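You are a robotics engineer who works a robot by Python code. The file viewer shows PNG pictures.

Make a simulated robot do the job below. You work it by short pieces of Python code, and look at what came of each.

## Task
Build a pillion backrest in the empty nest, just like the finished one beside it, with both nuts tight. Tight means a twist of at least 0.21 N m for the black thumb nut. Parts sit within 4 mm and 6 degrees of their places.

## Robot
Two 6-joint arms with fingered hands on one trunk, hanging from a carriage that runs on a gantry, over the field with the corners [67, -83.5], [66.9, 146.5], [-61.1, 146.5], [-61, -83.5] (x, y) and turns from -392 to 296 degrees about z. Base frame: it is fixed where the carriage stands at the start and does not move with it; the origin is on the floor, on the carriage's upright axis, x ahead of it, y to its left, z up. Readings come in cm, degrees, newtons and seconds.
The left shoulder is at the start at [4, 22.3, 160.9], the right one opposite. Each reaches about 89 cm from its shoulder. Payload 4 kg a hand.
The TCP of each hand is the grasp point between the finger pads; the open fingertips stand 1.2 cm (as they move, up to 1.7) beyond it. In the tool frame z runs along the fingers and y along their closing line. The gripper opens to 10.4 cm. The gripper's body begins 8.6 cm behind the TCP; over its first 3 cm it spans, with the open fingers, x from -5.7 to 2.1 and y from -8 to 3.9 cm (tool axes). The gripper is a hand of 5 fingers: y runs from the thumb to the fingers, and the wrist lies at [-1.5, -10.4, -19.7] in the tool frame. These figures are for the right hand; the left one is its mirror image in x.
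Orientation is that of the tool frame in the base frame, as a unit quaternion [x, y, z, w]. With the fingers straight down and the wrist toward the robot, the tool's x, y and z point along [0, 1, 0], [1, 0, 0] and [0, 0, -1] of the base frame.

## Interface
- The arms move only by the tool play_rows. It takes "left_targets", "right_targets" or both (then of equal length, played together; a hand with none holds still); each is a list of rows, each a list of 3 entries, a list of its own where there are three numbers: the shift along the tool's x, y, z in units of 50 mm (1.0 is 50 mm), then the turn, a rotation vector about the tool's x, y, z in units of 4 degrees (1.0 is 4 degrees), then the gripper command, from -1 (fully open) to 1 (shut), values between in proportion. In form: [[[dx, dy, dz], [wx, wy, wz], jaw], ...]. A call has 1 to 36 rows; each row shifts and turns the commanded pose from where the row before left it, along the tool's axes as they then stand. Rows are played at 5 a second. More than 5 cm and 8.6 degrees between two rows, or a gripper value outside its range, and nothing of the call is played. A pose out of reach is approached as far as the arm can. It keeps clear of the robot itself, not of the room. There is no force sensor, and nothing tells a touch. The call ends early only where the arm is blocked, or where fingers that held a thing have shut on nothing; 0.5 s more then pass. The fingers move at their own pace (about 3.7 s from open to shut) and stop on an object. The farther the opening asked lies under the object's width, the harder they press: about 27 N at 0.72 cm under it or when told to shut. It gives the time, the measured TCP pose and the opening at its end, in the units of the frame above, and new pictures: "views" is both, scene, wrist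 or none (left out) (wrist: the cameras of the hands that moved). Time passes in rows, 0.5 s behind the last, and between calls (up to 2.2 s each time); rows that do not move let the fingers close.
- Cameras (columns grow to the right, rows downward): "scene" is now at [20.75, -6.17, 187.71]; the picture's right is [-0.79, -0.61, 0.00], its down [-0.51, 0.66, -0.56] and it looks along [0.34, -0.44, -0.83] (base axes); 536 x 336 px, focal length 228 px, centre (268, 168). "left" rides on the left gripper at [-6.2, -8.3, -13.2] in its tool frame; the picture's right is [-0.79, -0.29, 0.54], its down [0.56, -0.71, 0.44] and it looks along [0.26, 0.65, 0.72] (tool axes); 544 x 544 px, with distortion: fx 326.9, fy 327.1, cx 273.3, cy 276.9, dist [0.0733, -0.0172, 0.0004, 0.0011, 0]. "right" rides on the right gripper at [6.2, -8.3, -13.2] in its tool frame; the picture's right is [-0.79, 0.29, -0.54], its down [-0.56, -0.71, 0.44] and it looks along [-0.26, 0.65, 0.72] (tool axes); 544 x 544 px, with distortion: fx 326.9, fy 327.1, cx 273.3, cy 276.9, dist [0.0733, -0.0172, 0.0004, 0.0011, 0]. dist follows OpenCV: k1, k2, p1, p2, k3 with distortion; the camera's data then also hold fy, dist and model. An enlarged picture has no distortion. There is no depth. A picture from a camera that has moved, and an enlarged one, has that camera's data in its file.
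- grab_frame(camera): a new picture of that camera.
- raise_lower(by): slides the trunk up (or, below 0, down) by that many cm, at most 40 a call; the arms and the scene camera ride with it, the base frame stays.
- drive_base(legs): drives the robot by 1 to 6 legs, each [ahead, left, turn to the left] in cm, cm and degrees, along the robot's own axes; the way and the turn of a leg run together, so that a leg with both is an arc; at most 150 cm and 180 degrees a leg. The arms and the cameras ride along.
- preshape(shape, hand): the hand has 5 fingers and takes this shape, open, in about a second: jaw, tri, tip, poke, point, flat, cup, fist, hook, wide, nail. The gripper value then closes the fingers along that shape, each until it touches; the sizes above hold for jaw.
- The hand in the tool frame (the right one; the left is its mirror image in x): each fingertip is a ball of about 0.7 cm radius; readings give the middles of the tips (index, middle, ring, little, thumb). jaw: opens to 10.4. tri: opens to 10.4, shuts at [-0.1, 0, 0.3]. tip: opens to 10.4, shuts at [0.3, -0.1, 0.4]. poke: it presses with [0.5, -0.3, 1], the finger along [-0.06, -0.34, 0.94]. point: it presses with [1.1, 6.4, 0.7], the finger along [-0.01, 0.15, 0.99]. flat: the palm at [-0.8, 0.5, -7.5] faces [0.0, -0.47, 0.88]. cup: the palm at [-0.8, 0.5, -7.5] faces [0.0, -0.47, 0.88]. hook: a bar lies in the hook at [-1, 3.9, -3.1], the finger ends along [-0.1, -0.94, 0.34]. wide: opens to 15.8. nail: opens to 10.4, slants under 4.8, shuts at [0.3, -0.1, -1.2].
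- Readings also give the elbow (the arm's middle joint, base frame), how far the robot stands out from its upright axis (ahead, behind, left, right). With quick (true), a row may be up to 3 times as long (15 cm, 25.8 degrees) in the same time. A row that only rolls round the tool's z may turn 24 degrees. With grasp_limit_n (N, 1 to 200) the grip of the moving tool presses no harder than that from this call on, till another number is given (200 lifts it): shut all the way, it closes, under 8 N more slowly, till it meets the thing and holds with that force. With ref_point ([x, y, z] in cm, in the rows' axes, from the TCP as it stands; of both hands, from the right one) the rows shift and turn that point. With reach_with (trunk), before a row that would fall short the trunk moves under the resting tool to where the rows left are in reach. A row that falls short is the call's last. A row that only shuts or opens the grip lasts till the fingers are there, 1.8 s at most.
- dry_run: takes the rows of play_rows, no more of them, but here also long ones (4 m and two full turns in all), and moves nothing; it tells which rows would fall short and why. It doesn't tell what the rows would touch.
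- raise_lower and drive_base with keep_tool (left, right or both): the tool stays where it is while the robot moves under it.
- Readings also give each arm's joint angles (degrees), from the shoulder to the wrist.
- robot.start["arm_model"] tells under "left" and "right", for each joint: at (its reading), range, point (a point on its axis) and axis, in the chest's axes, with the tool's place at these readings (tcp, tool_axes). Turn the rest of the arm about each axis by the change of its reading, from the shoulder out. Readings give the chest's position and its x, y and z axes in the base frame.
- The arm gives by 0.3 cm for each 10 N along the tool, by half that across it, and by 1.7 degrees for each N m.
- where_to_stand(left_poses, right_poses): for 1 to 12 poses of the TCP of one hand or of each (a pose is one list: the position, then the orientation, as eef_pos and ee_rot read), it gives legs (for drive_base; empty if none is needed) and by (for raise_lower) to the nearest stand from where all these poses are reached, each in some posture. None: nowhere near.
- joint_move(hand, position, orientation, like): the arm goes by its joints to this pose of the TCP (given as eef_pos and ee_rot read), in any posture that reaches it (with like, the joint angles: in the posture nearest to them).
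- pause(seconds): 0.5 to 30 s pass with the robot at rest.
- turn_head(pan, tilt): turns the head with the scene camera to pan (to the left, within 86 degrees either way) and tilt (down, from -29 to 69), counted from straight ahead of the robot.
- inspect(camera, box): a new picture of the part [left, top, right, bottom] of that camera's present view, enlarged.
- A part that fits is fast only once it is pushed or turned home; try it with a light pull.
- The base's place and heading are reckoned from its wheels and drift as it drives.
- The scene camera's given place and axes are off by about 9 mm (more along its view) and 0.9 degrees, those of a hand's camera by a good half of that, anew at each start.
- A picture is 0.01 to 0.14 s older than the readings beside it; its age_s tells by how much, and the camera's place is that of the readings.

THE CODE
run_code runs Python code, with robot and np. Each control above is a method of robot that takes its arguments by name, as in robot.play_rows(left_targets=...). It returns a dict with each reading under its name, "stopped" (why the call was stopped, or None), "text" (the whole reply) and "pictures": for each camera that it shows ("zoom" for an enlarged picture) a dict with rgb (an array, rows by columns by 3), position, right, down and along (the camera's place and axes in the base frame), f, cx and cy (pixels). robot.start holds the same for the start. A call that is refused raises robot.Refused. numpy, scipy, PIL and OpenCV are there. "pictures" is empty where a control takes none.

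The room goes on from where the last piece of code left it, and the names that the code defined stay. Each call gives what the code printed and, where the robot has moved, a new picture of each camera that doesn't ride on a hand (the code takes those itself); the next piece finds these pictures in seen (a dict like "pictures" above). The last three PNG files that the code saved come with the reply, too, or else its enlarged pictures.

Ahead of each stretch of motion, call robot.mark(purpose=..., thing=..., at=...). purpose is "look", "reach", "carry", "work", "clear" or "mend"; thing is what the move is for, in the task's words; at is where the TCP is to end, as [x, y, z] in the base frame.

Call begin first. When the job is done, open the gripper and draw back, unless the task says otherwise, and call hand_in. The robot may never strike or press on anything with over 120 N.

Request:
begin()

```text
The code runs in /workdir/runs/start0.
time_s: 0.0
left_eef_pos: [59.26, 42.41, 111.47]
left_ee_rot: [0.707, 0.707, 0.0, 0.0]
left_width: 10.34
left_shape: jaw
left_fingertips: [[-1.09, 5.84, 0.28], [0.99, 5.85, 0.42], [3.07, 5.9, -0.1], [5.5, 5.51, -1.84], [0.0, -5.88, 0.16]]
left_joint angles: [21.3, 19.4, 0.0, 72.8, 22.1, -58.2, -6.6]
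left_elbow: [18.66, 33.98, 131.81]
right_eef_pos: [36.0, -51.07, 114.69]
right_ee_rot: [0.707, 0.707, 0.0, 0.0]
right_width: 10.34
right_shape: jaw
right_fingertips: [[1.01, 5.79, 0.31], [-0.95, 5.93, 0.4], [-3.06, 5.91, -0.01], [-5.53, 5.58, -1.76], [0.05, -5.88, 0.17]]
right_joint angles: [-46.6, 73.9, 0.0, 107.6, 18.0, -20.3, 56.8]
right_elbow: [-0.74, -55.47, 152.32]
trunk travel left (down, up): [-78.2, 1.8]
robot x, y, heading: [0.25, 0.32, 0.1]
stands out: [66.8, 9.4, 48.7, 62.5]
chest position: [0.04, -0.15, 160.87]
chest axes: [[1.0, 0.0, 0.0], [0.0, 1.0, 0.0], [0.0, 0.0, 1.0]]
head pan, tilt: [-52.5, 56.2]
at 0 s; pictures: scene
```

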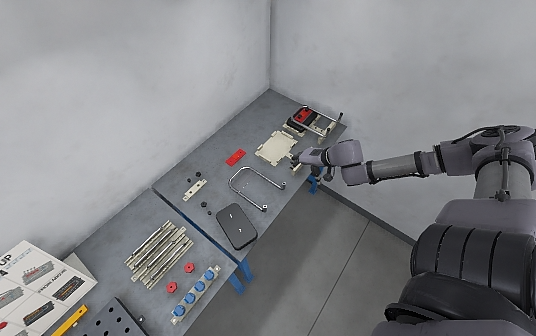

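```python
from PIL import Image
import json
print({k:(v if k not in('pictures','text') else None) for k,v in robot.start.items()})
def save(p,name):
    Image.fromarray(np.asarray(p['rgb']).astype(np.uint8)).save(name)
def cam(p):
    return {k:v for k,v in p.items() if k!='rgb'}
p=robot.start['pictures']['scene']; print(cam(p))
z1=robot.inspect(camera='scene',box=[250,95,350,175])['pictures']['zoom']; save(z1,'z1.png'); print(cam(z1), z1['rgb'].shape)
z2=robot.inspect(camera='scene',box=[175,140,295,255])['pictures']['zoom']; save(z2,'z2.png')
z3=robot.inspect(camera='scene',box=[100,200,250,336])['pictures']['zoom']; save(z3,'z3.png')
```

```text
{'stopped': None, 'text': None, 'time_s': 0.0, 'left_eef_pos': [59.26, 42.41, 111.47], 'left_ee_rot': [0.707, 0.707, 0.0, 0.0], 'left_width': 10.34, 'left_shape': 'jaw', 'left_fingertips': [[-1.09, 5.84, 0.28], [0.99, 5.85, 0.42], [3.07, 5.9, -0.1], [5.5, 5.51, -1.84], [0.0, -5.88, 0.16]], 'left_joint angles': [21.3, 19.4, 0.0, 72.8, 22.1, -58.2, -6.6], 'left_elbow': [18.66, 33.98, 131.81], 'right_eef_pos': [36.0, -51.07, 114.69], 'right_ee_rot': [0.707, 0.707, 0.0, 0.0], 'right_width': 10.34, 'right_shape': 'jaw', 'right_fingertips': [[1.01, 5.79, 0.31], [-0.95, 5.93, 0.4], [-3.06, 5.91, -0.01], [-5.53, 5.58, -1.76], [0.05, -5.88, 0.17]], 'right_joint angles': [-46.6, 73.9, 0.0, 107.6, 18.0, -20.3, 56.8], 'right_elbow': [-0.74, -55.47, 152.32], 'trunk travel left (down, up)': [-78.2, 1.8], 'robot x, y, heading': [0.25, 0.32, 0.1], 'stands out': [66.8, 9.4, 48.7, 62.5], 'chest position': [0.04, -0.15, 160.87], 'chest axes': [[1.0, 0.0, 0.0], [0.0, 1.0, 0.0], [0.0, 0.0, 1.0]], 'head pan, tilt': [-52.5, 56.2], 'pictures': None, 'arm_model': {'left': {'at': [21.29, 19.43, 0.0, 72.8, 22.13, -58.18, -6.64], 'range': [[-66.0, 170.0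], [-23.0, 147.0], [0.0, 0.0], [2.0, 144.0], [-164.0, 164.0], [-115.0, 115.0], [-172.0, 172.0]], 'point': [[4.0, 15.24, 0.0], [4.0, 22.3, 0.0], [7.54, 25.73, -9.07], [18.61, 33.75, -29.14], [28.56, 35.68, -31.14], [48.8, 43.96, -29.75], [52.11, 43.96, -34.14]], 'axis': [[0.0, -1.0, 0.0], [0.9317, 0.0, 0.3632], [0.0, 0.0, 0.0], [0.1208, -0.9431, -0.3099], [-0.9913, -0.0984, -0.087], [0.0925, -0.9933, 0.0696], [-0.6019, -0.0001, 0.7986]], 'slides': [False, False, False, False, False, False, False], 'tcp': [59.25, 42.46, -49.47], 'tool_axes': [[-0.0001, 1.0, 0.0], [1.0, 0.0001, 0.0001], [0.0001, 0.0, -1.0]]}, 'right': {'at': [-46.58, 73.91, 0.0, 107.61, 18.01, -20.31, 56.85], 'range': [[-66.0, 170.0], [-23.0, 147.0], [0.0, 0.0], [2.0, 144.0], [-164.0, 164.0], [-115.0, 115.0], [-172.0, 172.0]], 'point': [[4.0, -15.23, 0.0], [4.0, -22.3, 0.0], [1.92, -32.22, -1.96], [-0.85, -55.36, -8.75], [6.28, -55.26, -16.24], [25.5, -52.58, -26.42], [28.81, -52.58, -30.81]], 'axis': [[0.0, -1.0, 0.0], [-0.6873, 0.0, 0.7263], [0.0, 0.0, 0.0], [0.6979, -0.2772, 0.6604], [0.716, 0.2907, -0.6347], [0.6686, -0.5468, 0.504], [0.6019, 0.0, -0.7986]], 'slides': [False, False, False, False, False, False, False], 'tcp': [35.95, -51.08, -46.14], 'tool_axes': [[-0.0001, 1.0, -0.0001], [1.0, 0.0001, 0.0001], [0.0001, -0.0001, -1.0]]}}}
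{'position': array([ 20.75,  -6.17, 187.71]), 'right': array([-0.7929, -0.6094,  0.    ]), 'down': array([-0.5066,  0.6592, -0.5557]), 'along': array([ 0.3386, -0.4406, -0.8314]), 'f': 228.2, 'cx': 268.0, 'cy': 168.0, 'age_s': 0.048}
{'position': array([ 20.75,  -6.17, 187.71]), 'right': array([-0.7929, -0.6094,  0.    ]), 'down': array([-0.5066,  0.6592, -0.5557]), 'along': array([ 0.3386, -0.4406, -0.8314]), 'f': 958.6, 'cx': 133.6, 'cy': 306.6, 'age_s': 0.048} (336, 536, 3)
at 0 s; pictures: z1.png, z2.png, z3.png
```

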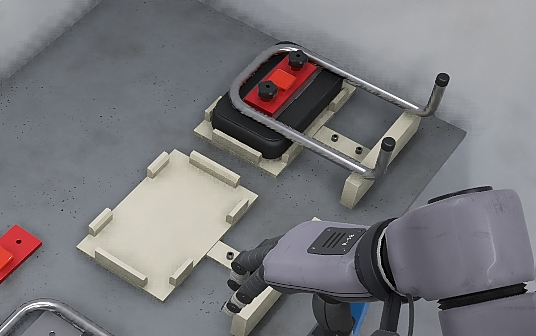

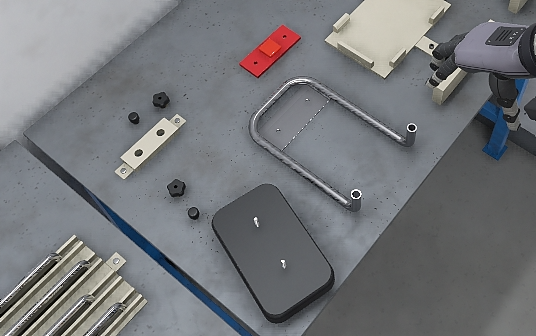

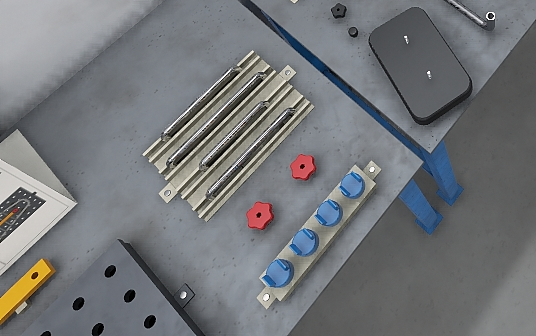

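```python
def zoom(box,name,camera='scene',up=2):
    z=robot.inspect(camera=camera,box=box)['pictures']['zoom']
    im=Image.fromarray(np.asarray(z['rgb']).astype(np.uint8))
    im=im.resize((im.width*up,im.height*up),Image.BICUBIC); im.save(name)
    return z
za=zoom([280,100,345,141],'z1.png')
zb=zoom([180,165,245,220],'z2.png')
zc=zoom([220,140,290,215],'z3.png')
print(cam(za),cam(zb),cam(zc))
```

```text
{'position': array([ 20.75,  -6.17, 187.71]), 'right': array([-0.7929, -0.6094,  0.    ]), 'down': array([-0.5066,  0.6592, -0.5557]), 'along': array([ 0.3386, -0.4406, -0.8314]), 'f': 1870.3, 'cx': -96.7, 'cy': 557.3, 'age_s': 0.048} {'position': array([ 20.75,  -6.17, 187.71]), 'right': array([-0.7929, -0.6094,  0.    ]), 'down': array([-0.5066,  0.6592, -0.5557]), 'along': array([ 0.3386, -0.4406, -0.8314]), 'f': 1394.3, 'cx': 607.1, 'cy': 18.3, 'age_s': 0.048} {'position': array([ 20.75,  -6.17, 187.71]), 'right': array([-0.7929, -0.6094,  0.    ]), 'down': array([-0.5066,  0.6592, -0.5557]), 'along': array([ 0.3386, -0.4406, -0.8314]), 'f': 1022.5, 'cx': 326.2, 'cy': 125.4, 'age_s': 0.048}
at 0 s; pictures: z1.png, z2.png, z3.png
```

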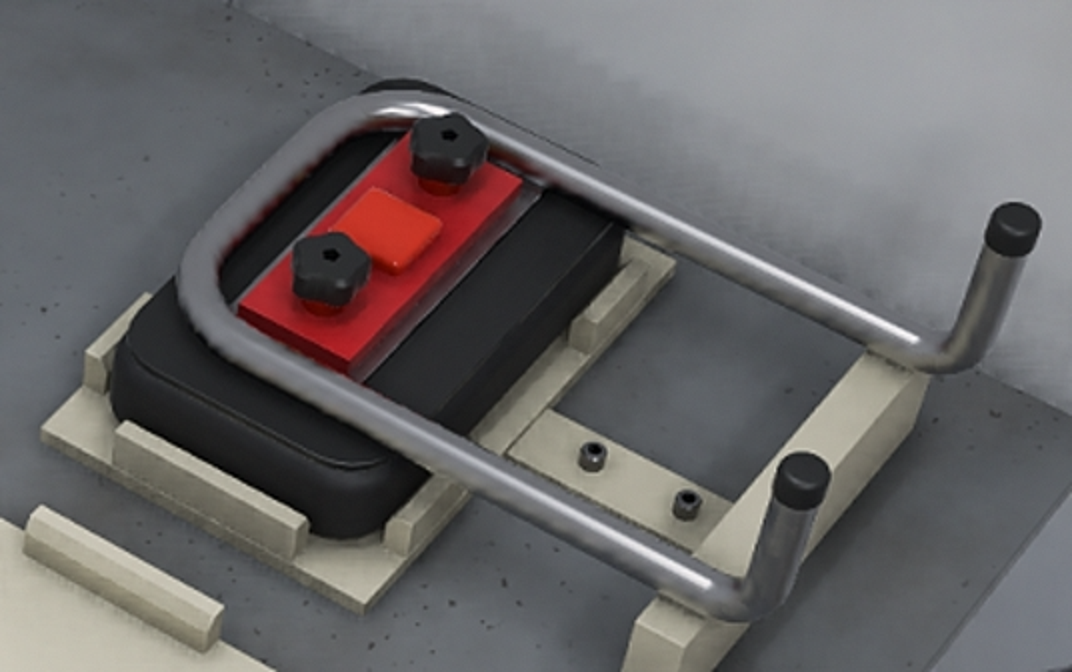

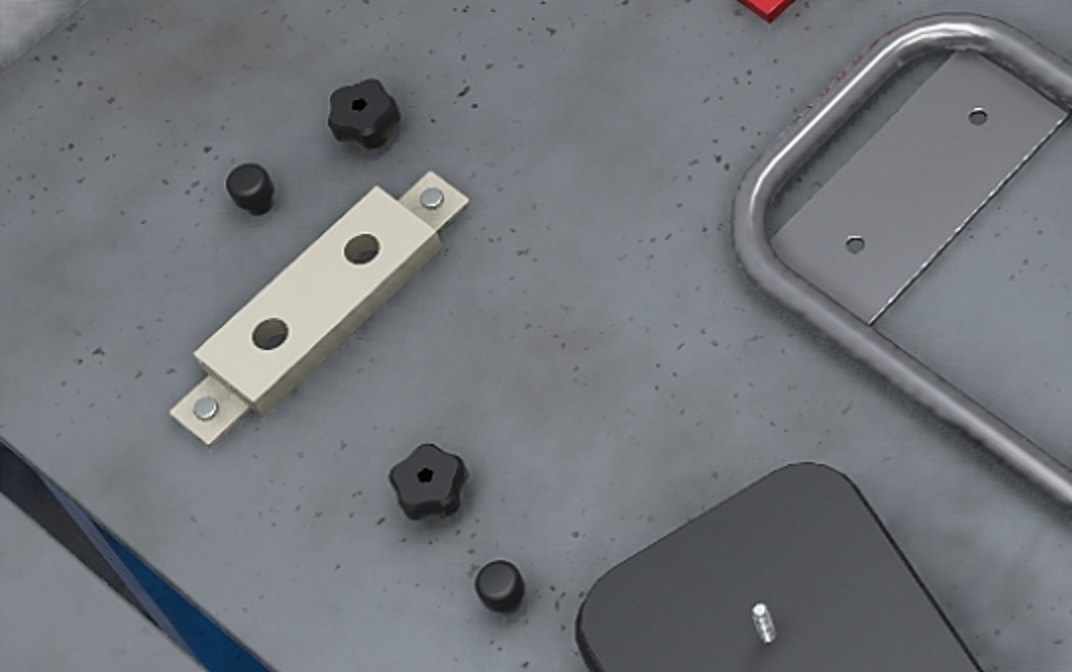

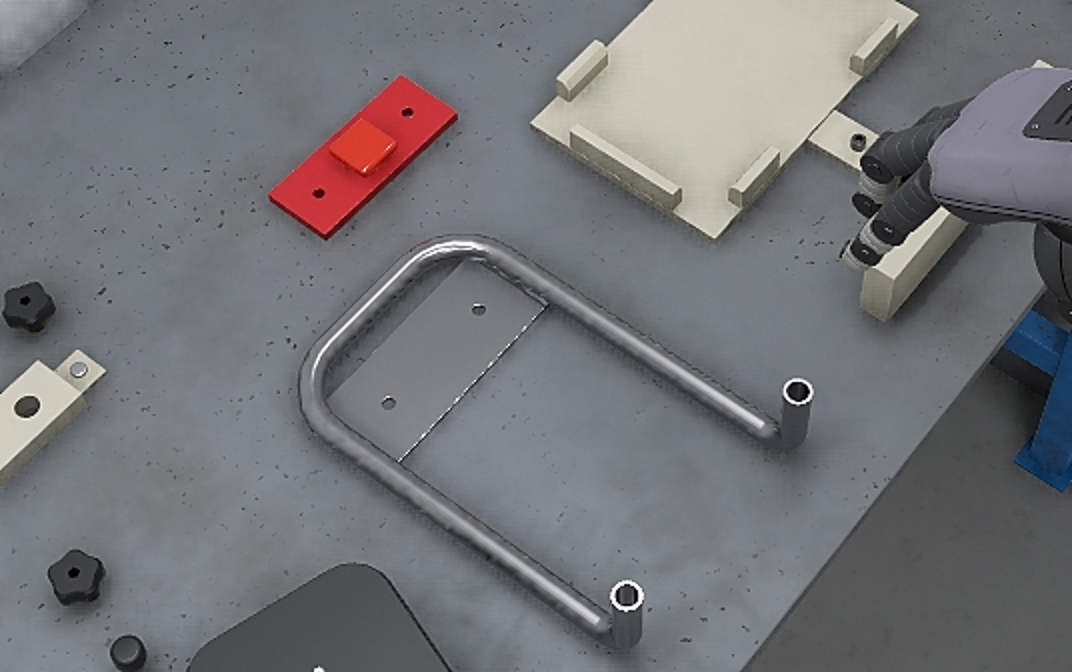

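```python
R0=robot.grab_frame(camera='right')['pictures']['right']; save(R0,'r0.png'); print(cam(R0))
L0=robot.grab_frame(camera='left')['pictures']['left']; save(L0,'l0.png'); print(cam(L0))
S0=robot.grab_frame(camera='scene')['pictures']['scene']
Image.fromarray(S0['rgb'].astype(np.uint8)).resize((1608,1008),Image.BICUBIC).save('s0.png')
```

```text
{'position': array([ 27.56, -45.01, 127.83]), 'right': array([ 0.2905, -0.7881,  0.5426]), 'down': array([-0.7053, -0.5597, -0.4351]), 'along': array([ 0.6466, -0.2563, -0.7184]), 'f': 326.9, 'cx': 273.3, 'cy': 276.9, 'fy': 327.1, 'dist': array([ 0.0733, -0.0172,  0.0004,  0.0011,  0.    ]), 'model': 'radial', 'age_s': 0.02}
{'position': array([ 50.87,  36.29, 124.65]), 'right': array([-0.289 , -0.788 , -0.5437]), 'down': array([-0.7047,  0.5594, -0.4363]), 'along': array([ 0.648 ,  0.2571, -0.717 ]), 'f': 326.9, 'cx': 273.3, 'cy': 276.9, 'fy': 327.1, 'dist': array([ 0.0733, -0.0172,  0.0004,  0.0011,  0.    ]), 'model': 'radial', 'age_s': 0.043}
at 0 s; pictures: r0.png, l0.png, s0.png
```

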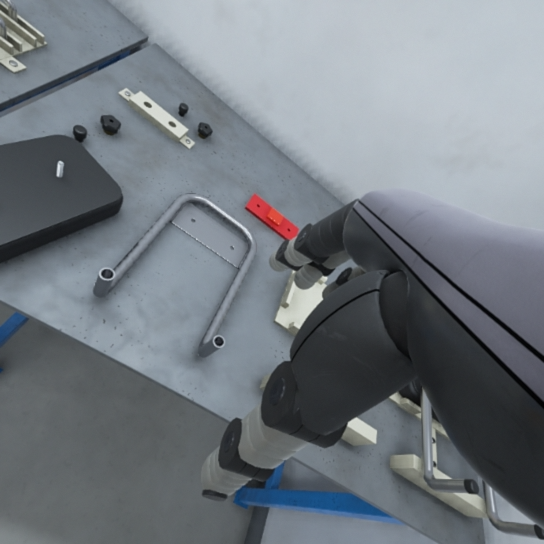

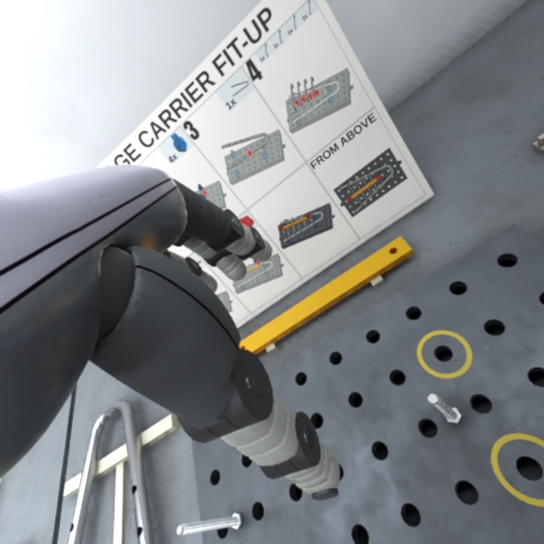

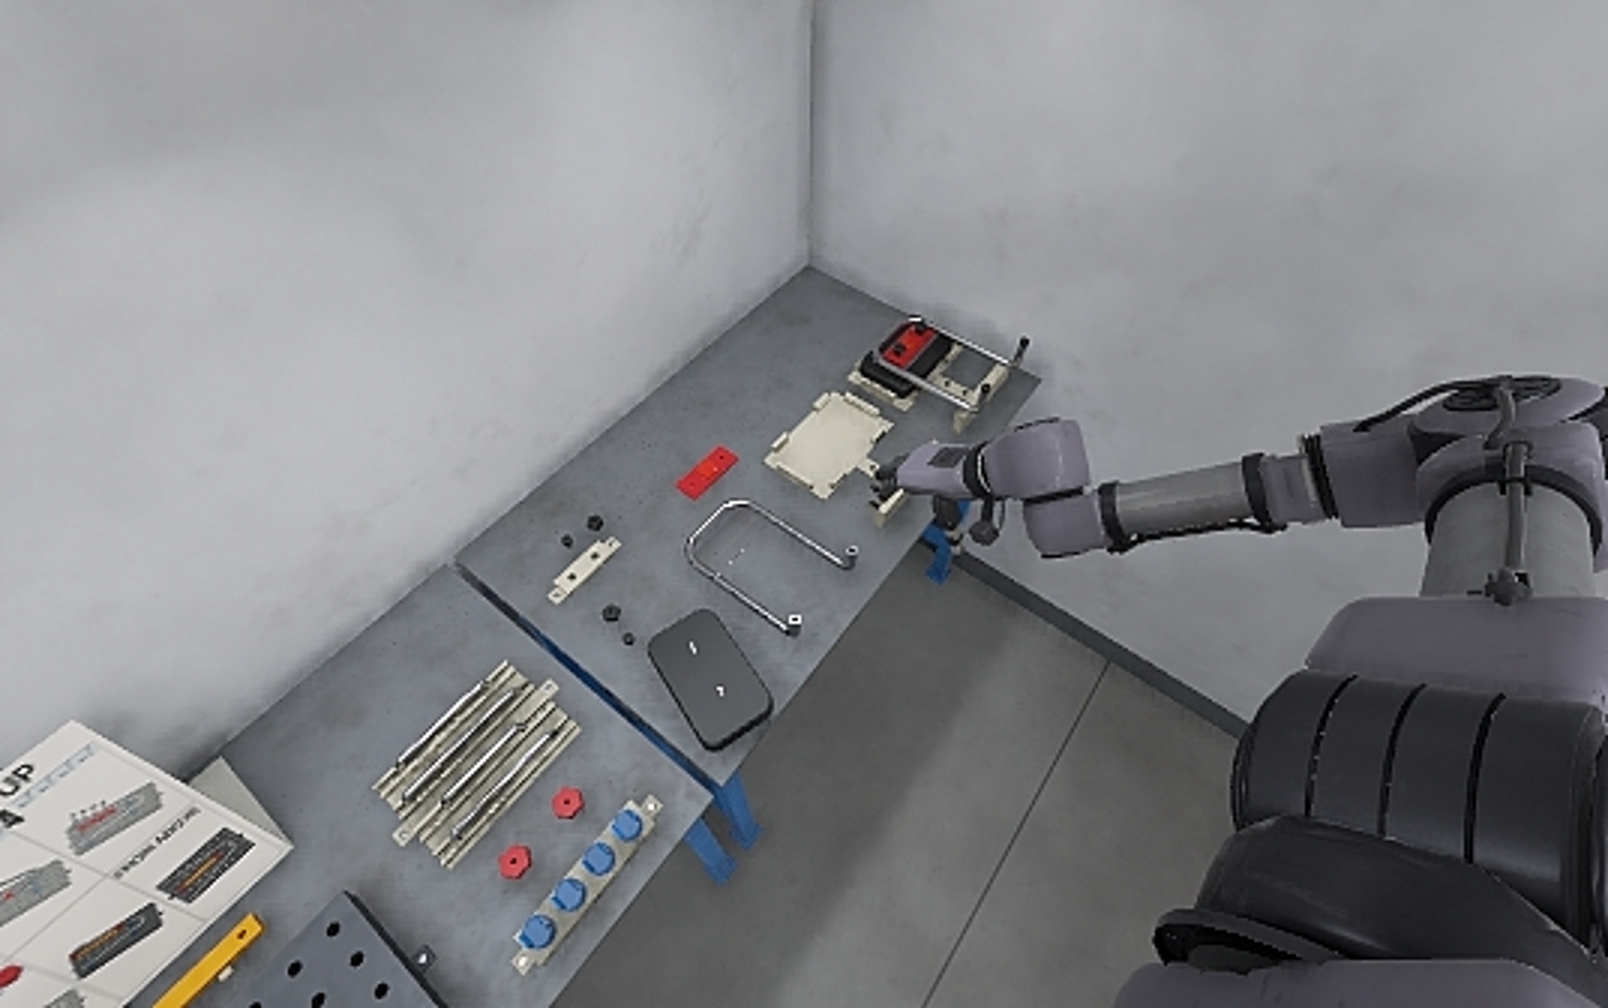

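```python
ra=zoom([50,70,230,200],'z1.png','right')
rb=zoom([80,180,300,380],'z2.png','right')
rc=zoom([0,110,140,270],'z3.png','right')
print(cam(ra),ra['rgb'].shape)
```

```text
{'position': array([ 27.56, -45.01, 127.83]), 'right': array([ 0.2905, -0.7881,  0.5426]), 'down': array([-0.7053, -0.5597, -0.4351]), 'along': array([ 0.6466, -0.2563, -0.7184]), 'f': 1018.6, 'cx': 675.8, 'cy': 702.4, 'age_s': 0.02} (544, 544, 3)
at 0 s; pictures: z1.png, z2.png, z3.png
```

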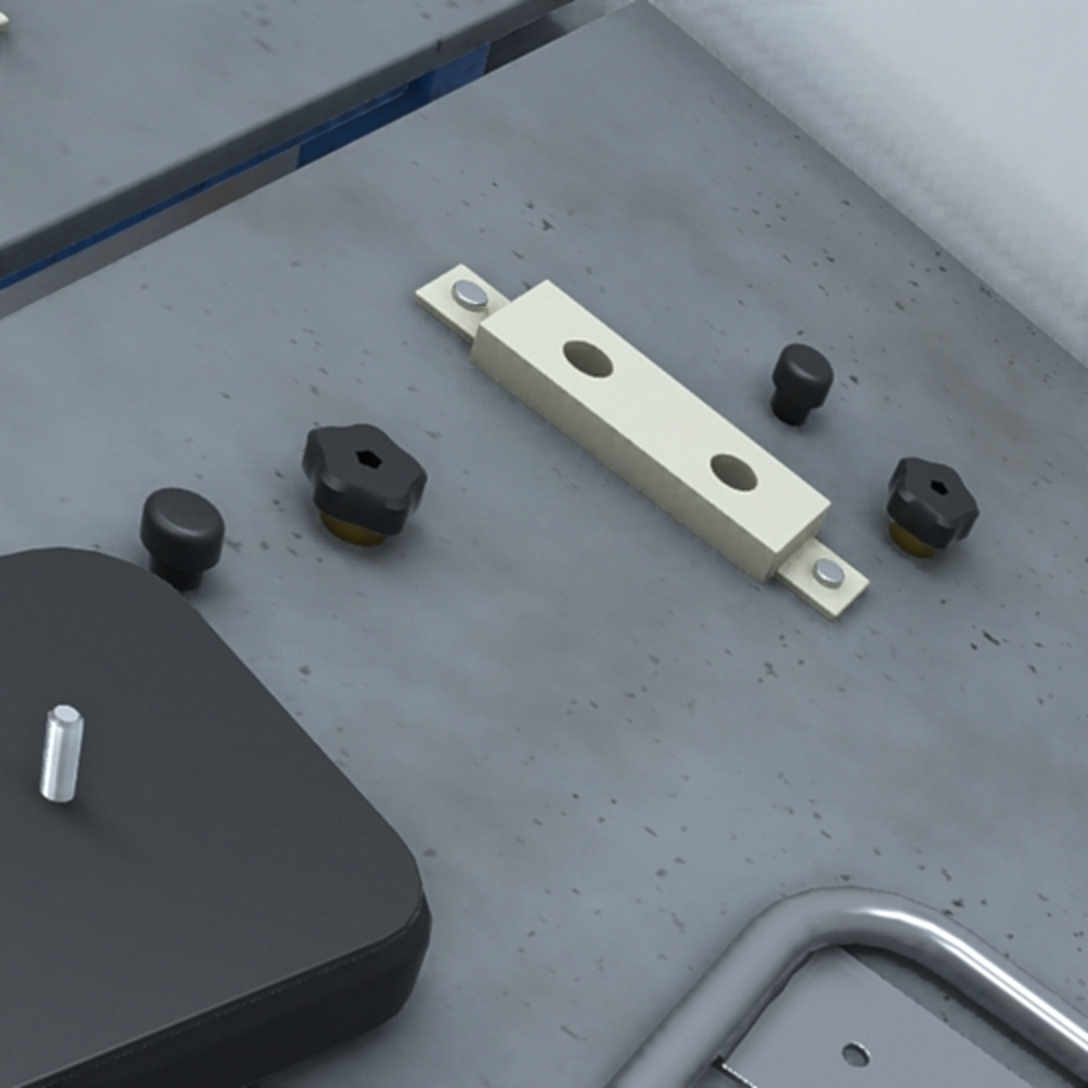

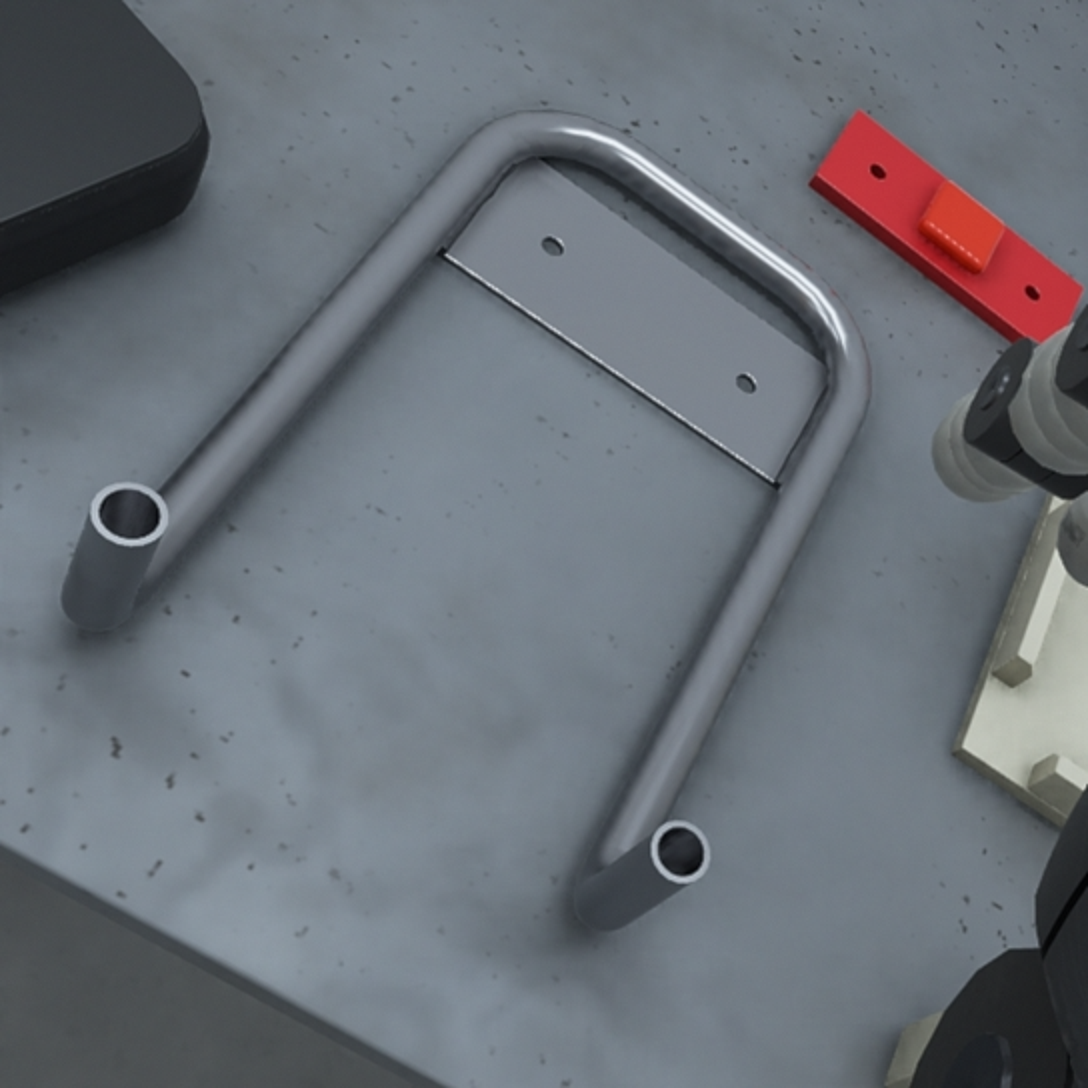

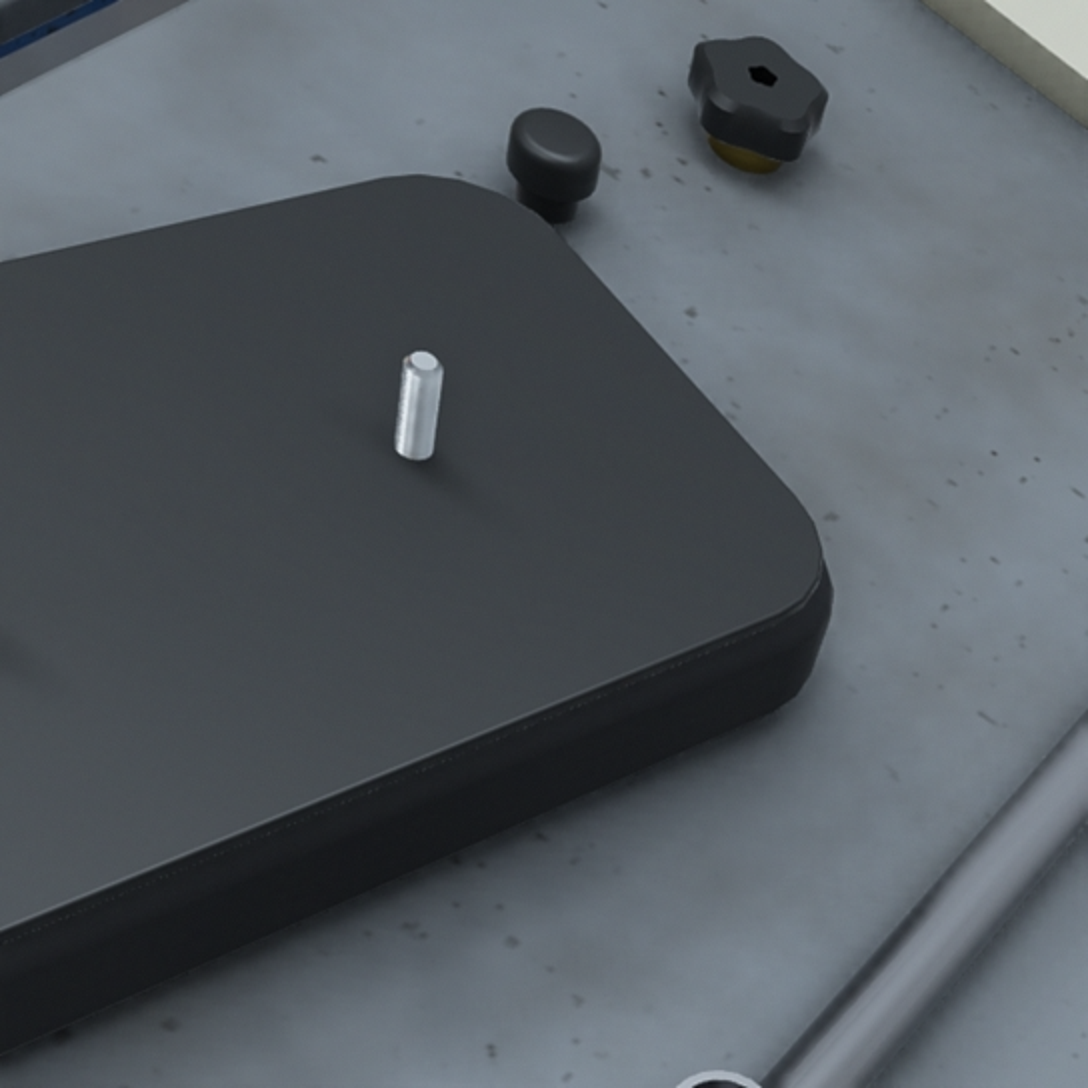

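```python
np.set_printoptions(precision=2,suppress=True,linewidth=150)
import cv2
from scipy.spatial.transform import Rotation as Rot
def ray(p,u,v,up=2):
    u/=up; v/=up
    if 'dist' in p and p.get('dist') is not None:
        K=np.array([[p['f'],0,p['cx']],[0,p['fy'],p['cy']],[0,0,1]])
        x,y=cv2.undistortPoints(np.array([[[u,v]]],float),K,np.array(p['dist']))[0,0]
    else:
        x=(u-p['cx'])/p['f']; y=(v-p['cy'])/p['f']
    d=np.array(p['right'])*x+np.array(p['down'])*y+np.array(p['along'])
    return np.array(p['position'],float),d/np.linalg.norm(d)
def tri(*rs):
    A=np.zeros((3,3));b=np.zeros(3)
    for o,d in rs:
        M=np.eye(3)-np.outer(d,d);A+=M;b+=M@o
    X=np.linalg.solve(A,b)
    return X,max(np.linalg.norm(np.cross(X-o,d)) for o,d in rs)
def onz(r,z):
    o,d=r; return o+d*(z-o[2])/d[2]
pairs={
'holder_boltA':((zb,205,408),(ra,470,293)),
'holder_boltB':((zb,431,197),(ra,829,571)),
'holder_holeA':((zb,270,333),(ra,588,358)),
'holder_holeB':((zb,361,248),(ra,733,471)),
'holder_c1':((zb,469,201),(ra,835,616)),
'nut1':((zb,425,475),(ra,369,459)),
'nut2':((zb,359,104),(ra,939,487)),
'plug1':((zb,499,580),(ra,183,512)),
'plug2':((zb,248,182),(ra,804,363)),
'stud1':((zb,760,608),(ra,66,713)),
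'hoopholeL':((zc,389,403),(rb,553,245)),
'hoopholeR':((zc,479,309),(rb,746,382)),
'tubeL':((zc,626,596),(rb,129,514)),
'tubeR':((zc,798,391),(rb,681,852)),
'redL':((zc,319,193),(rb,878,171)),
'redR':((zc,407,112),(rb,1032,292)),
'nestc':((zc,716,237),(rb,955,748)),
'platecL':((zc,399,461),(rb,444,253)),
'platecR':((zc,547,305),(rb,777,484)),
}
for k,(a,b) in pairs.items():
    X,e=tri(ray(*a),ray(*b)); print(k,X,round(e,2))
```

```text
holder_boltA [ 84.47 -21.01  83.44] 0.59
holder_boltB [ 84.74 -33.79  83.17] 0.52
holder_holeA [ 84.51 -24.83  84.22] 0.59
holder_holeB [ 84.63 -29.95  84.1 ] 0.56
holder_c1 [ 83.54 -34.78  82.8 ] 0.49
nut1 [ 74.15 -24.14  85.07] 0.64
nut2 [ 89.68 -34.71  84.86] 0.47
plug1 [ 68.46 -22.78  85.18] 0.68
plug2 [ 90.45 -29.07  84.86] 0.53
stud1 [ 57.79 -27.17  89.64] 0.75
hoopholeL [ 68.91 -43.48  82.48] 0.53
hoopholeR [ 69.28 -51.94  81.95] 0.47
tubeL [ 47.86 -39.75  89.91] 0.76
tubeR [ 48.67 -56.    87.91] 0.63
redL [ 82.57 -52.14  82.74] 0.34
redR [ 82.76 -60.64  82.36] 0.23
nestc [ 61.56 -65.68  80.61] 0.49
platecL [ 65.69 -40.84  82.67] 0.64
platecR [ 66.33 -54.85  81.61] 0.46
at 0 s; pictures: none, as the robot has not moved
```

```python
for k,uv in {'farR':(808,266),'nearR':(1041,378),'farL':(455,560),'nearL':(722,785),'nestFL':(765,460),'nestFR':(828,392),'nestNR':(893,423),'nestNL':(824,497),'modelNL':(906,409),'modelFL':(849,378)}.items():
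    print(k,onz(ray(S0,*uv,up=3),82))
for uv in [(960,570),(1240,740),(1110,664)]:
    print('floor',onz(ray(S0,*uv,up=3),0))
AM=robot.start['arm_model']
def fk(hand,q,allpts=False):
    m=AM[hand]; Rm=np.eye(3); t=np.zeros(3); pts=[]
    for i in range(7):
        p=np.array(m['point'][i]); a=np.array(m['axis'][i])
        pts.append(Rm@p+t)
        if np.linalg.norm(a)<.5: continue
        Ri=Rot.from_rotvec(a/np.linalg.norm(a)*np.radians(q[i]-m['at'][i])).as_matrix()
        t=t+Rm@(p-Ri@p); Rm=Rm@Ri
    P=Rm@np.array(m['tcp'])+t; A=Rm@np.array(m['tool_axes']).T
    return (P,A,np.array(pts)) if allpts else (P,A)
from scipy.optimize import least_squares
IDX=[0,1,3,4,5,6]
def ik(hand,P,A,q0):
    m=AM[hand]; rg=np.array(m['range'])[IDX]
    def f(x):
        q=np.zeros(7);q[IDX]=x
        p,a=fk(hand,q)
        return np.r_[p-P,Rot.from_matrix(a@A.T).as_rotvec()*30]
    x0=np.clip(np.array(q0,float)[IDX],rg[:,0]+.1,rg[:,1]-.1)
    r=least_squares(f,x0,bounds=(rg[:,0],rg[:,1]),max_nfev=60)
    q=np.zeros(7);q[IDX]=r.x
    return q,np.linalg.norm(r.fun)
DOWN=np.array([[0,1,0],[1,0,0],[0,0,-1.]]).T
def Rz(d): return Rot.from_euler('z',d,degrees=True).as_matrix()
def yawA(d): return Rz(d)@DOWN
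for h in ['left','right']:
    print(fk(h,np.zeros(7),True))
```

```text
farR [ 105.24 -117.7    82.  ]
nearR [  43.56 -118.23   82.  ]
farL [105.3  -15.33  82.  ]
nearL [ 43.26 -15.85  82.  ]
nestFL [ 76.06 -65.72  82.  ]
nestFR [ 76.95 -87.51  82.  ]
nestNR [ 61.54 -88.71  82.  ]
nestNL [ 61.8  -65.72  82.  ]
modelNL [ 61.5  -93.46  82.  ]
modelFL [ 75.8  -93.45  82.  ]
floor [  43.89 -115.6     0.  ]
floor [ -41.82 -116.54    0.  ]
floor [  -5.46 -115.31    0.  ]
(array([  0.48,  27.05, -87.33]), array([[ 0. ,  0.8, -0.6],
       [ 1. , -0. , -0. ],
       [-0. , -0.6, -0.8]]), array([[  4.  ,  15.24,   0.  ],
       [  4.  ,  22.3 ,   0.  ],
       [  4.01,  22.3 , -10.32],
       [  7.03,  22.3 , -34.42],
       [  4.01,  22.3 , -44.3 ],
       [  4.01,  28.55, -65.3 ],
       [  4.01,  28.55, -70.79]]))
(array([  0.46, -27.06, -87.34]), array([[-0. ,  0.8, -0.6],
       [ 1. ,  0. , -0. ],
       [ 0. , -0.6, -0.8]]), array([[  4.  , -15.23,   0.  ],
       [  4.  , -22.3 ,   0.  ],
       [  3.99, -22.3 , -10.32],
       [  7.02, -22.3 , -34.41],
       [  3.99, -22.3 , -44.3 ],
       [  3.99, -28.56, -65.3 ],
       [  3.99, -28.56, -70.8 ]]))
at 0 s; pictures: none, as the robot has not moved
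```

```python
zd=zoom([205,198,270,254],'z1.png')
ze=zoom([245,125,325,180],'z2.png')
rd=zoom([370,370,544,544],'z3.png','right')
```

```text
at 0 s; pictures: z1.png, z2.png, z3.png
```

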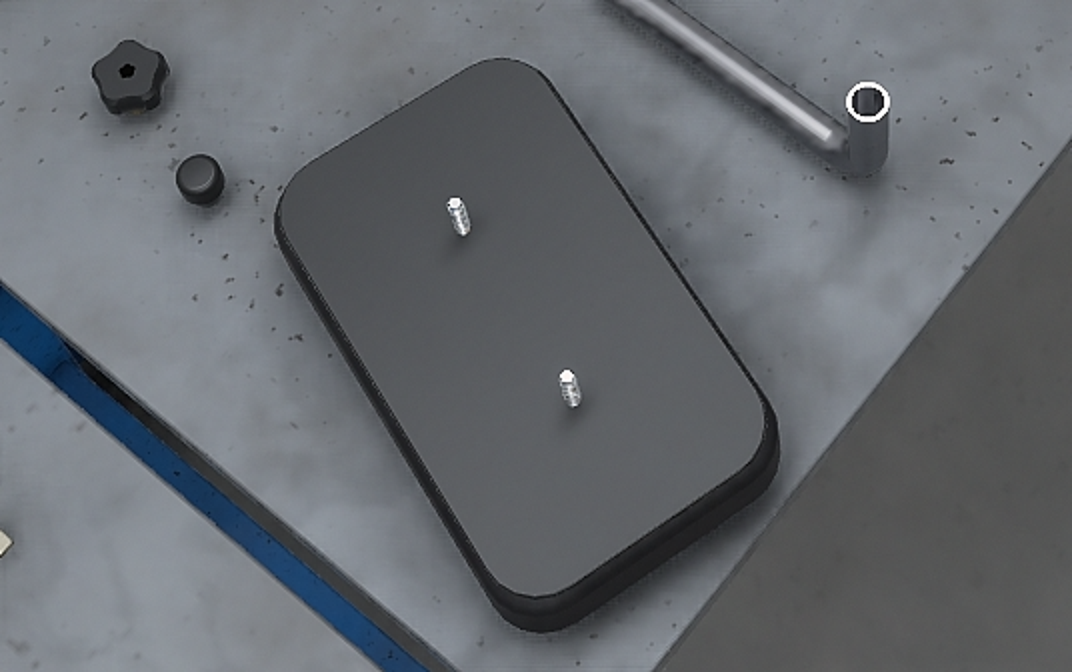

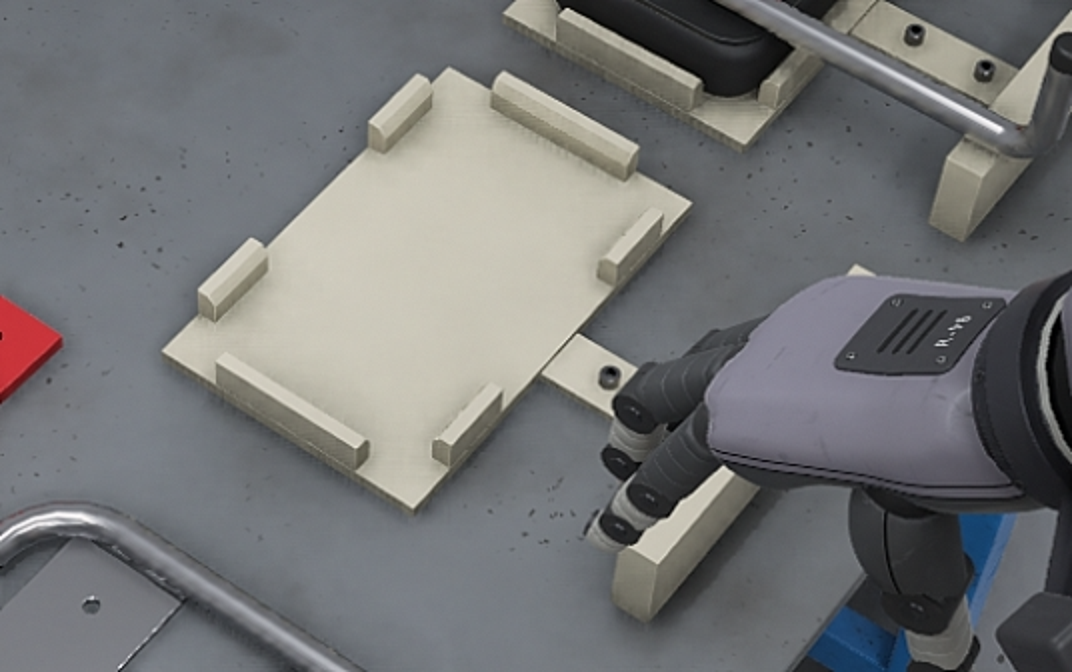

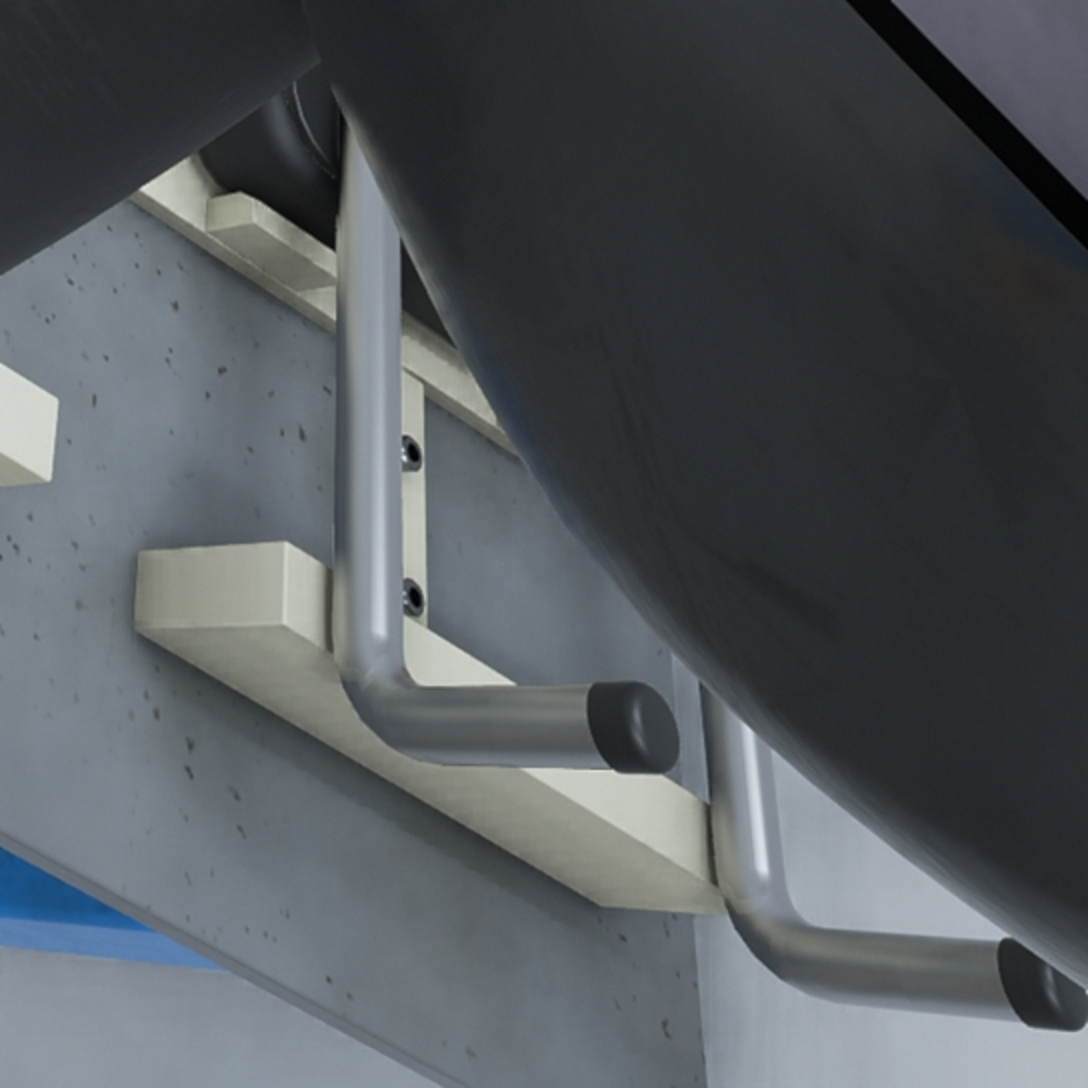

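```python
for k,uv in {'s1':(462,231),'s2':(572,402),'e1a':(285,250),'e1b':(485,565),'e2a':(550,88),'e2b':(755,390),'e3a':(305,166),'e3b':(478,64),'e4a':(570,585),'e4b':(745,465)}.items():
    print(k,onz(ray(zd,*uv),86))
Q0={'left':[21,30,0,90,0,-30,-20],'right':[21,30,0,90,0,-30,20]}
def tochest(P,A,st):
    Rb=Rz(st[3]); return Rb.T@(np.array(P,float)-np.array(st[:3])),Rb.T@A
def sweep(hand,P,st,yaws,q0=None):
    q=q0 if q0 is not None else Q0[hand]
    for y in yaws:
        p,a=tochest(P,yawA(y),st)
        q2,e=ik(hand,p,a,q)
        pts=fk(hand,q2,True)[2]@Rz(st[3]).T+np.array(st[:3])
        print(hand,P,'yaw',y,q2.round(0),'err %.2f'%e,'elb',pts[3].round(0),'wr',pts[5].round(0))
        q=q2
st=(12,-45,150,0)
sweep('right',[69,-77,90],st,[-60,-30,0,30,60,90,120,150])
sweep('right',[53.5,-26,84],st,[0,40,76])
sweep('right',[60,-56,83],st,[0,40,90])
sweep('right',[60,-85,87],st,[0,40,90])
sweep('left',[60,-40,83],st,[0,-40,-90])
sweep('left',[60,-69,87],st,[0,-40,-90])
```

```text
s1 [ 58.88 -27.6   86.  ]
s2 [ 50.99 -25.13  86.  ]
e1a [ 63.81 -22.83  86.  ]
e1b [ 49.52 -18.66  86.  ]
e2a [ 60.19 -34.23  86.  ]
e2b [ 45.82 -29.68  86.  ]
e3a [ 65.65 -25.81  86.  ]
e3b [ 63.2  -33.24  86.  ]
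e4a [ 46.59 -20.02  86.  ]
e4b [ 44.32 -27.26  86.  ]
right [69, -77, 90] yaw -60 [ 25.  -3.   0.  44. -43. -57.  82.] err 0.00 elb [ 33. -65. 120.] wr [ 62. -69. 110.]
right [69, -77, 90] yaw -30 [ 18.   0.   0.  57. -25. -44.  43.] err 0.00 elb [ 30. -67. 118.] wr [ 59. -73. 110.]
right [69, -77, 90] yaw 0 [ 17.   6.   0.  63.   8. -43.  -4.] err 0.00 elb [ 29. -71. 118.] wr [ 59. -79. 110.]
right [69, -77, 90] yaw 30 [ 23.  12.   0.  58.  37. -53. -47.] err 0.00 elb [ 32. -74. 120.] wr [ 61. -84. 110.]
right [69, -77, 90] yaw 60 [ 42.  14.   0.  26.  51. -64. -90.] err 0.00 elb [ 41. -76. 127.] wr [ 65. -87. 110.]
right [69, -77, 90] yaw 90 [  48.   13.    0.   19.   45.  -76. -114.] err 3.47 elb [ 43. -75. 130.] wr [ 67. -86. 112.]
right [69, -77, 90] yaw 120 [  50.    9.    0.   17.   33.  -86. -136.] err 6.30 elb [ 44. -73. 131.] wr [ 69. -83. 113.]
right [69, -77, 90] yaw 150 [  52.    5.    0.   14.   17.  -91. -158.] err 7.86 elb [ 45. -70. 131.] wr [ 70. -79. 114.]
right [53.5, -26, 84] yaw 0 [  15.  -23.    0.   37.  150.   19. -158.] err 9.31 elb [ 27. -54. 120.] wr [ 46. -38. 100.]
right [53.5, -26, 84] yaw 40 [  33.  -23.    0.    2.  142.   -0. -172.] err 5.33 elb [ 36. -54. 125.] wr [ 46. -37. 100.]
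right [53.5, -26, 84] yaw 76 [  40.  -23.    0.    2.   50.  -33. -104.] err 7.86 elb [ 39. -54. 128.] wr [ 53. -45. 100.]
right [60, -56, 83] yaw 0 [  5. -17.   0.  58. -32. -28.  19.] err 0.00 elb [ 22. -57. 118.] wr [ 50. -58. 103.]
right [60, -56, 83] yaw 40 [ 10. -10.   0.  64.  18. -46. -51.] err 0.00 elb [ 25. -61. 117.] wr [ 53. -64. 103.]
right [60, -56, 83] yaw 90 [  31.   -5.    0.   34.   35.  -68. -102.] err 0.00 elb [ 36. -64. 122.] wr [ 62. -66. 103.]
right [60, -85, 87] yaw 0 [  3.  16.   0.  72.  21. -40.  -8.] err 0.00 elb [ 21. -77. 117.] wr [ 50. -87. 107.]
right [60, -85, 87] yaw 40 [ 13.  23.   0.  61.  58. -57. -65.] err 0.00 elb [ 26. -81. 120.] wr [ 53. -93. 107.]
right [60, -85, 87] yaw 90 [  41.   21.    0.   20.   52.  -79. -123.] err 1.86 elb [ 39. -79. 128.] wr [ 60. -94. 108.]
left [60, -40, 83] yaw 0 [  7. -22.   0.  50. -48. -25.  34.] err 0.00 elb [ 23. -35. 119.] wr [ 50. -38. 103.]
left [60, -40, 83] yaw -40 [ 11. -17.   0.  59.  11. -42. -47.] err 0.00 elb [ 25. -32. 118.] wr [ 53. -32. 103.]
left [60, -40, 83] yaw -90 [  34.  -11.    0.   28.   32.  -62. -100.] err 0.00 elb [ 37. -29. 123.] wr [ 61. -30. 103.]
left [60, -69, 87] yaw 0 [  32.  -23.    0.   18.  154.   17. -154.] err 11.82 elb [ 36. -36. 125.] wr [ 53. -53. 105.]
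left [60, -69, 87] yaw -40 [  38.  -23.    0.    2.  145.   -1. -172.] err 9.55 elb [ 38. -36. 127.] wr [ 50. -53. 102.]
left [60, -69, 87] yaw -90 [  45.  -23.    0.    6.   46.  -45. -106.] err 12.20 elb [ 41. -36. 130.] wr [ 59. -44. 105.]
at 0 s; pictures: none, as the robot has not moved
```

```python
import time
VIEWS=[]; STAND=0
CAL={'scene':np.zeros(6),'right':np.zeros(6),'left':np.zeros(6),'zt':82.0,'stand':{0:np.zeros(3)},'view':{}}
STANDPOS={0:np.array([0.,0.])}
def rawpose(p):
    Rc=np.array([p['right'],p['down'],p['along']],float).T
    u,_,vt=np.linalg.svd(Rc); return np.array(p['position'],float),u@vt
def standT(s,C=None):
    C=C or CAL; d=C['stand'].get(s,np.zeros(3)); c=np.r_[STANDPOS[s],0]; Rm=Rz(d[2])
    return Rm,c-Rm@c+np.r_[d[:2],0]
def vpose(v,C=None):
    C=C or CAL
    c=C[v['cam']]+C['view'].get(v['id'],np.zeros(6))
    P=v['P']+v['R']@c[:3]; Rm=v['R']@Rot.from_rotvec(np.radians(c[3:])).as_matrix()
    Rs,ts=standT(v['stand'],C)
    return Rs@P+ts,Rs@Rm
X0,X1,Y0,Y1,RES=41.,107.,-120.,-13.,0.05
GX,GY=np.meshgrid(np.arange(X1,X0,-RES),np.arange(Y1,Y0,-RES),indexing='ij')
def newview(camera):
    p=robot.grab_frame(camera=camera)['pictures'][camera]
    P,Rm=rawpose(p); v=dict(id=len(VIEWS),cam=camera,P=P,R=Rm,stand=STAND,full=p,tiles=[]); VIEWS.append(v); return v
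def tile(v,n=4):
    p=v['full'];H,W=p['rgb'].shape[:2]
    for i in range(n):
        for j in range(n):
            b=[max(0,j*W/n-3),max(0,i*H/n-3),min(W,(j+1)*W/n+3),min(H,(i+1)*H/n+3)]
            hit=False
            for u in np.linspace(b[0],b[2],5):
                for w in np.linspace(b[1],b[3],5):
                    r=ray(p,u,w,1)
                    if r[1][2]<-0.25:
                        X=onz(r,82); hit|=(X0<X[0]<X1 and Y0<X[1]<Y1)
            if hit: v['tiles'].append(robot.inspect(camera=v['cam'],box=[int(round(x)) for x in b])['pictures']['zoom'])
def ortho(v,z=None,gx=None,gy=None,tiles=None,interp=cv2.INTER_CUBIC):
    z=CAL['zt'] if z is None else z
    gx=GX if gx is None else gx; gy=GY if gy is None else gy
    P,Rm=vpose(v)
    D=(np.stack([gx-P[0],gy-P[1],np.full_like(gx,z-P[2])],-1)@Rm).astype(np.float32)
    ok0=D[...,2]>1; x=D[...,0]/D[...,2]; y=D[...,1]/D[...,2]
    out=np.zeros(gx.shape+(3,),np.uint8)
    for t in (tiles if tiles is not None else v['tiles']):
        H,W=t['rgb'].shape[:2]
        u=(x*t['f']+t['cx']-.5).astype(np.float32); w=(y*t['f']+t['cy']-.5).astype(np.float32)
        m=ok0&(u>1)&(u<W-2)&(w>1)&(w<H-2)
        if m.any(): out[m]=cv2.remap(np.asarray(t['rgb'],np.uint8),u,w,interp)[m]
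    return out
t0=time.time()
vS0=newview('scene'); tile(vS0,6); vR0=newview('right'); tile(vR0,4)
print(time.time()-t0,len(vS0['tiles']),len(vR0['tiles']))
a=ortho(vS0);b=ortho(vR0)
Image.fromarray(a).save('o1.png');Image.fromarray(b).save('o2.png')
print(time.time()-t0)
```

```text
6.555644512176514 10 14
10.083985567092896
at 0 s; pictures: none, as the robot has not moved
```

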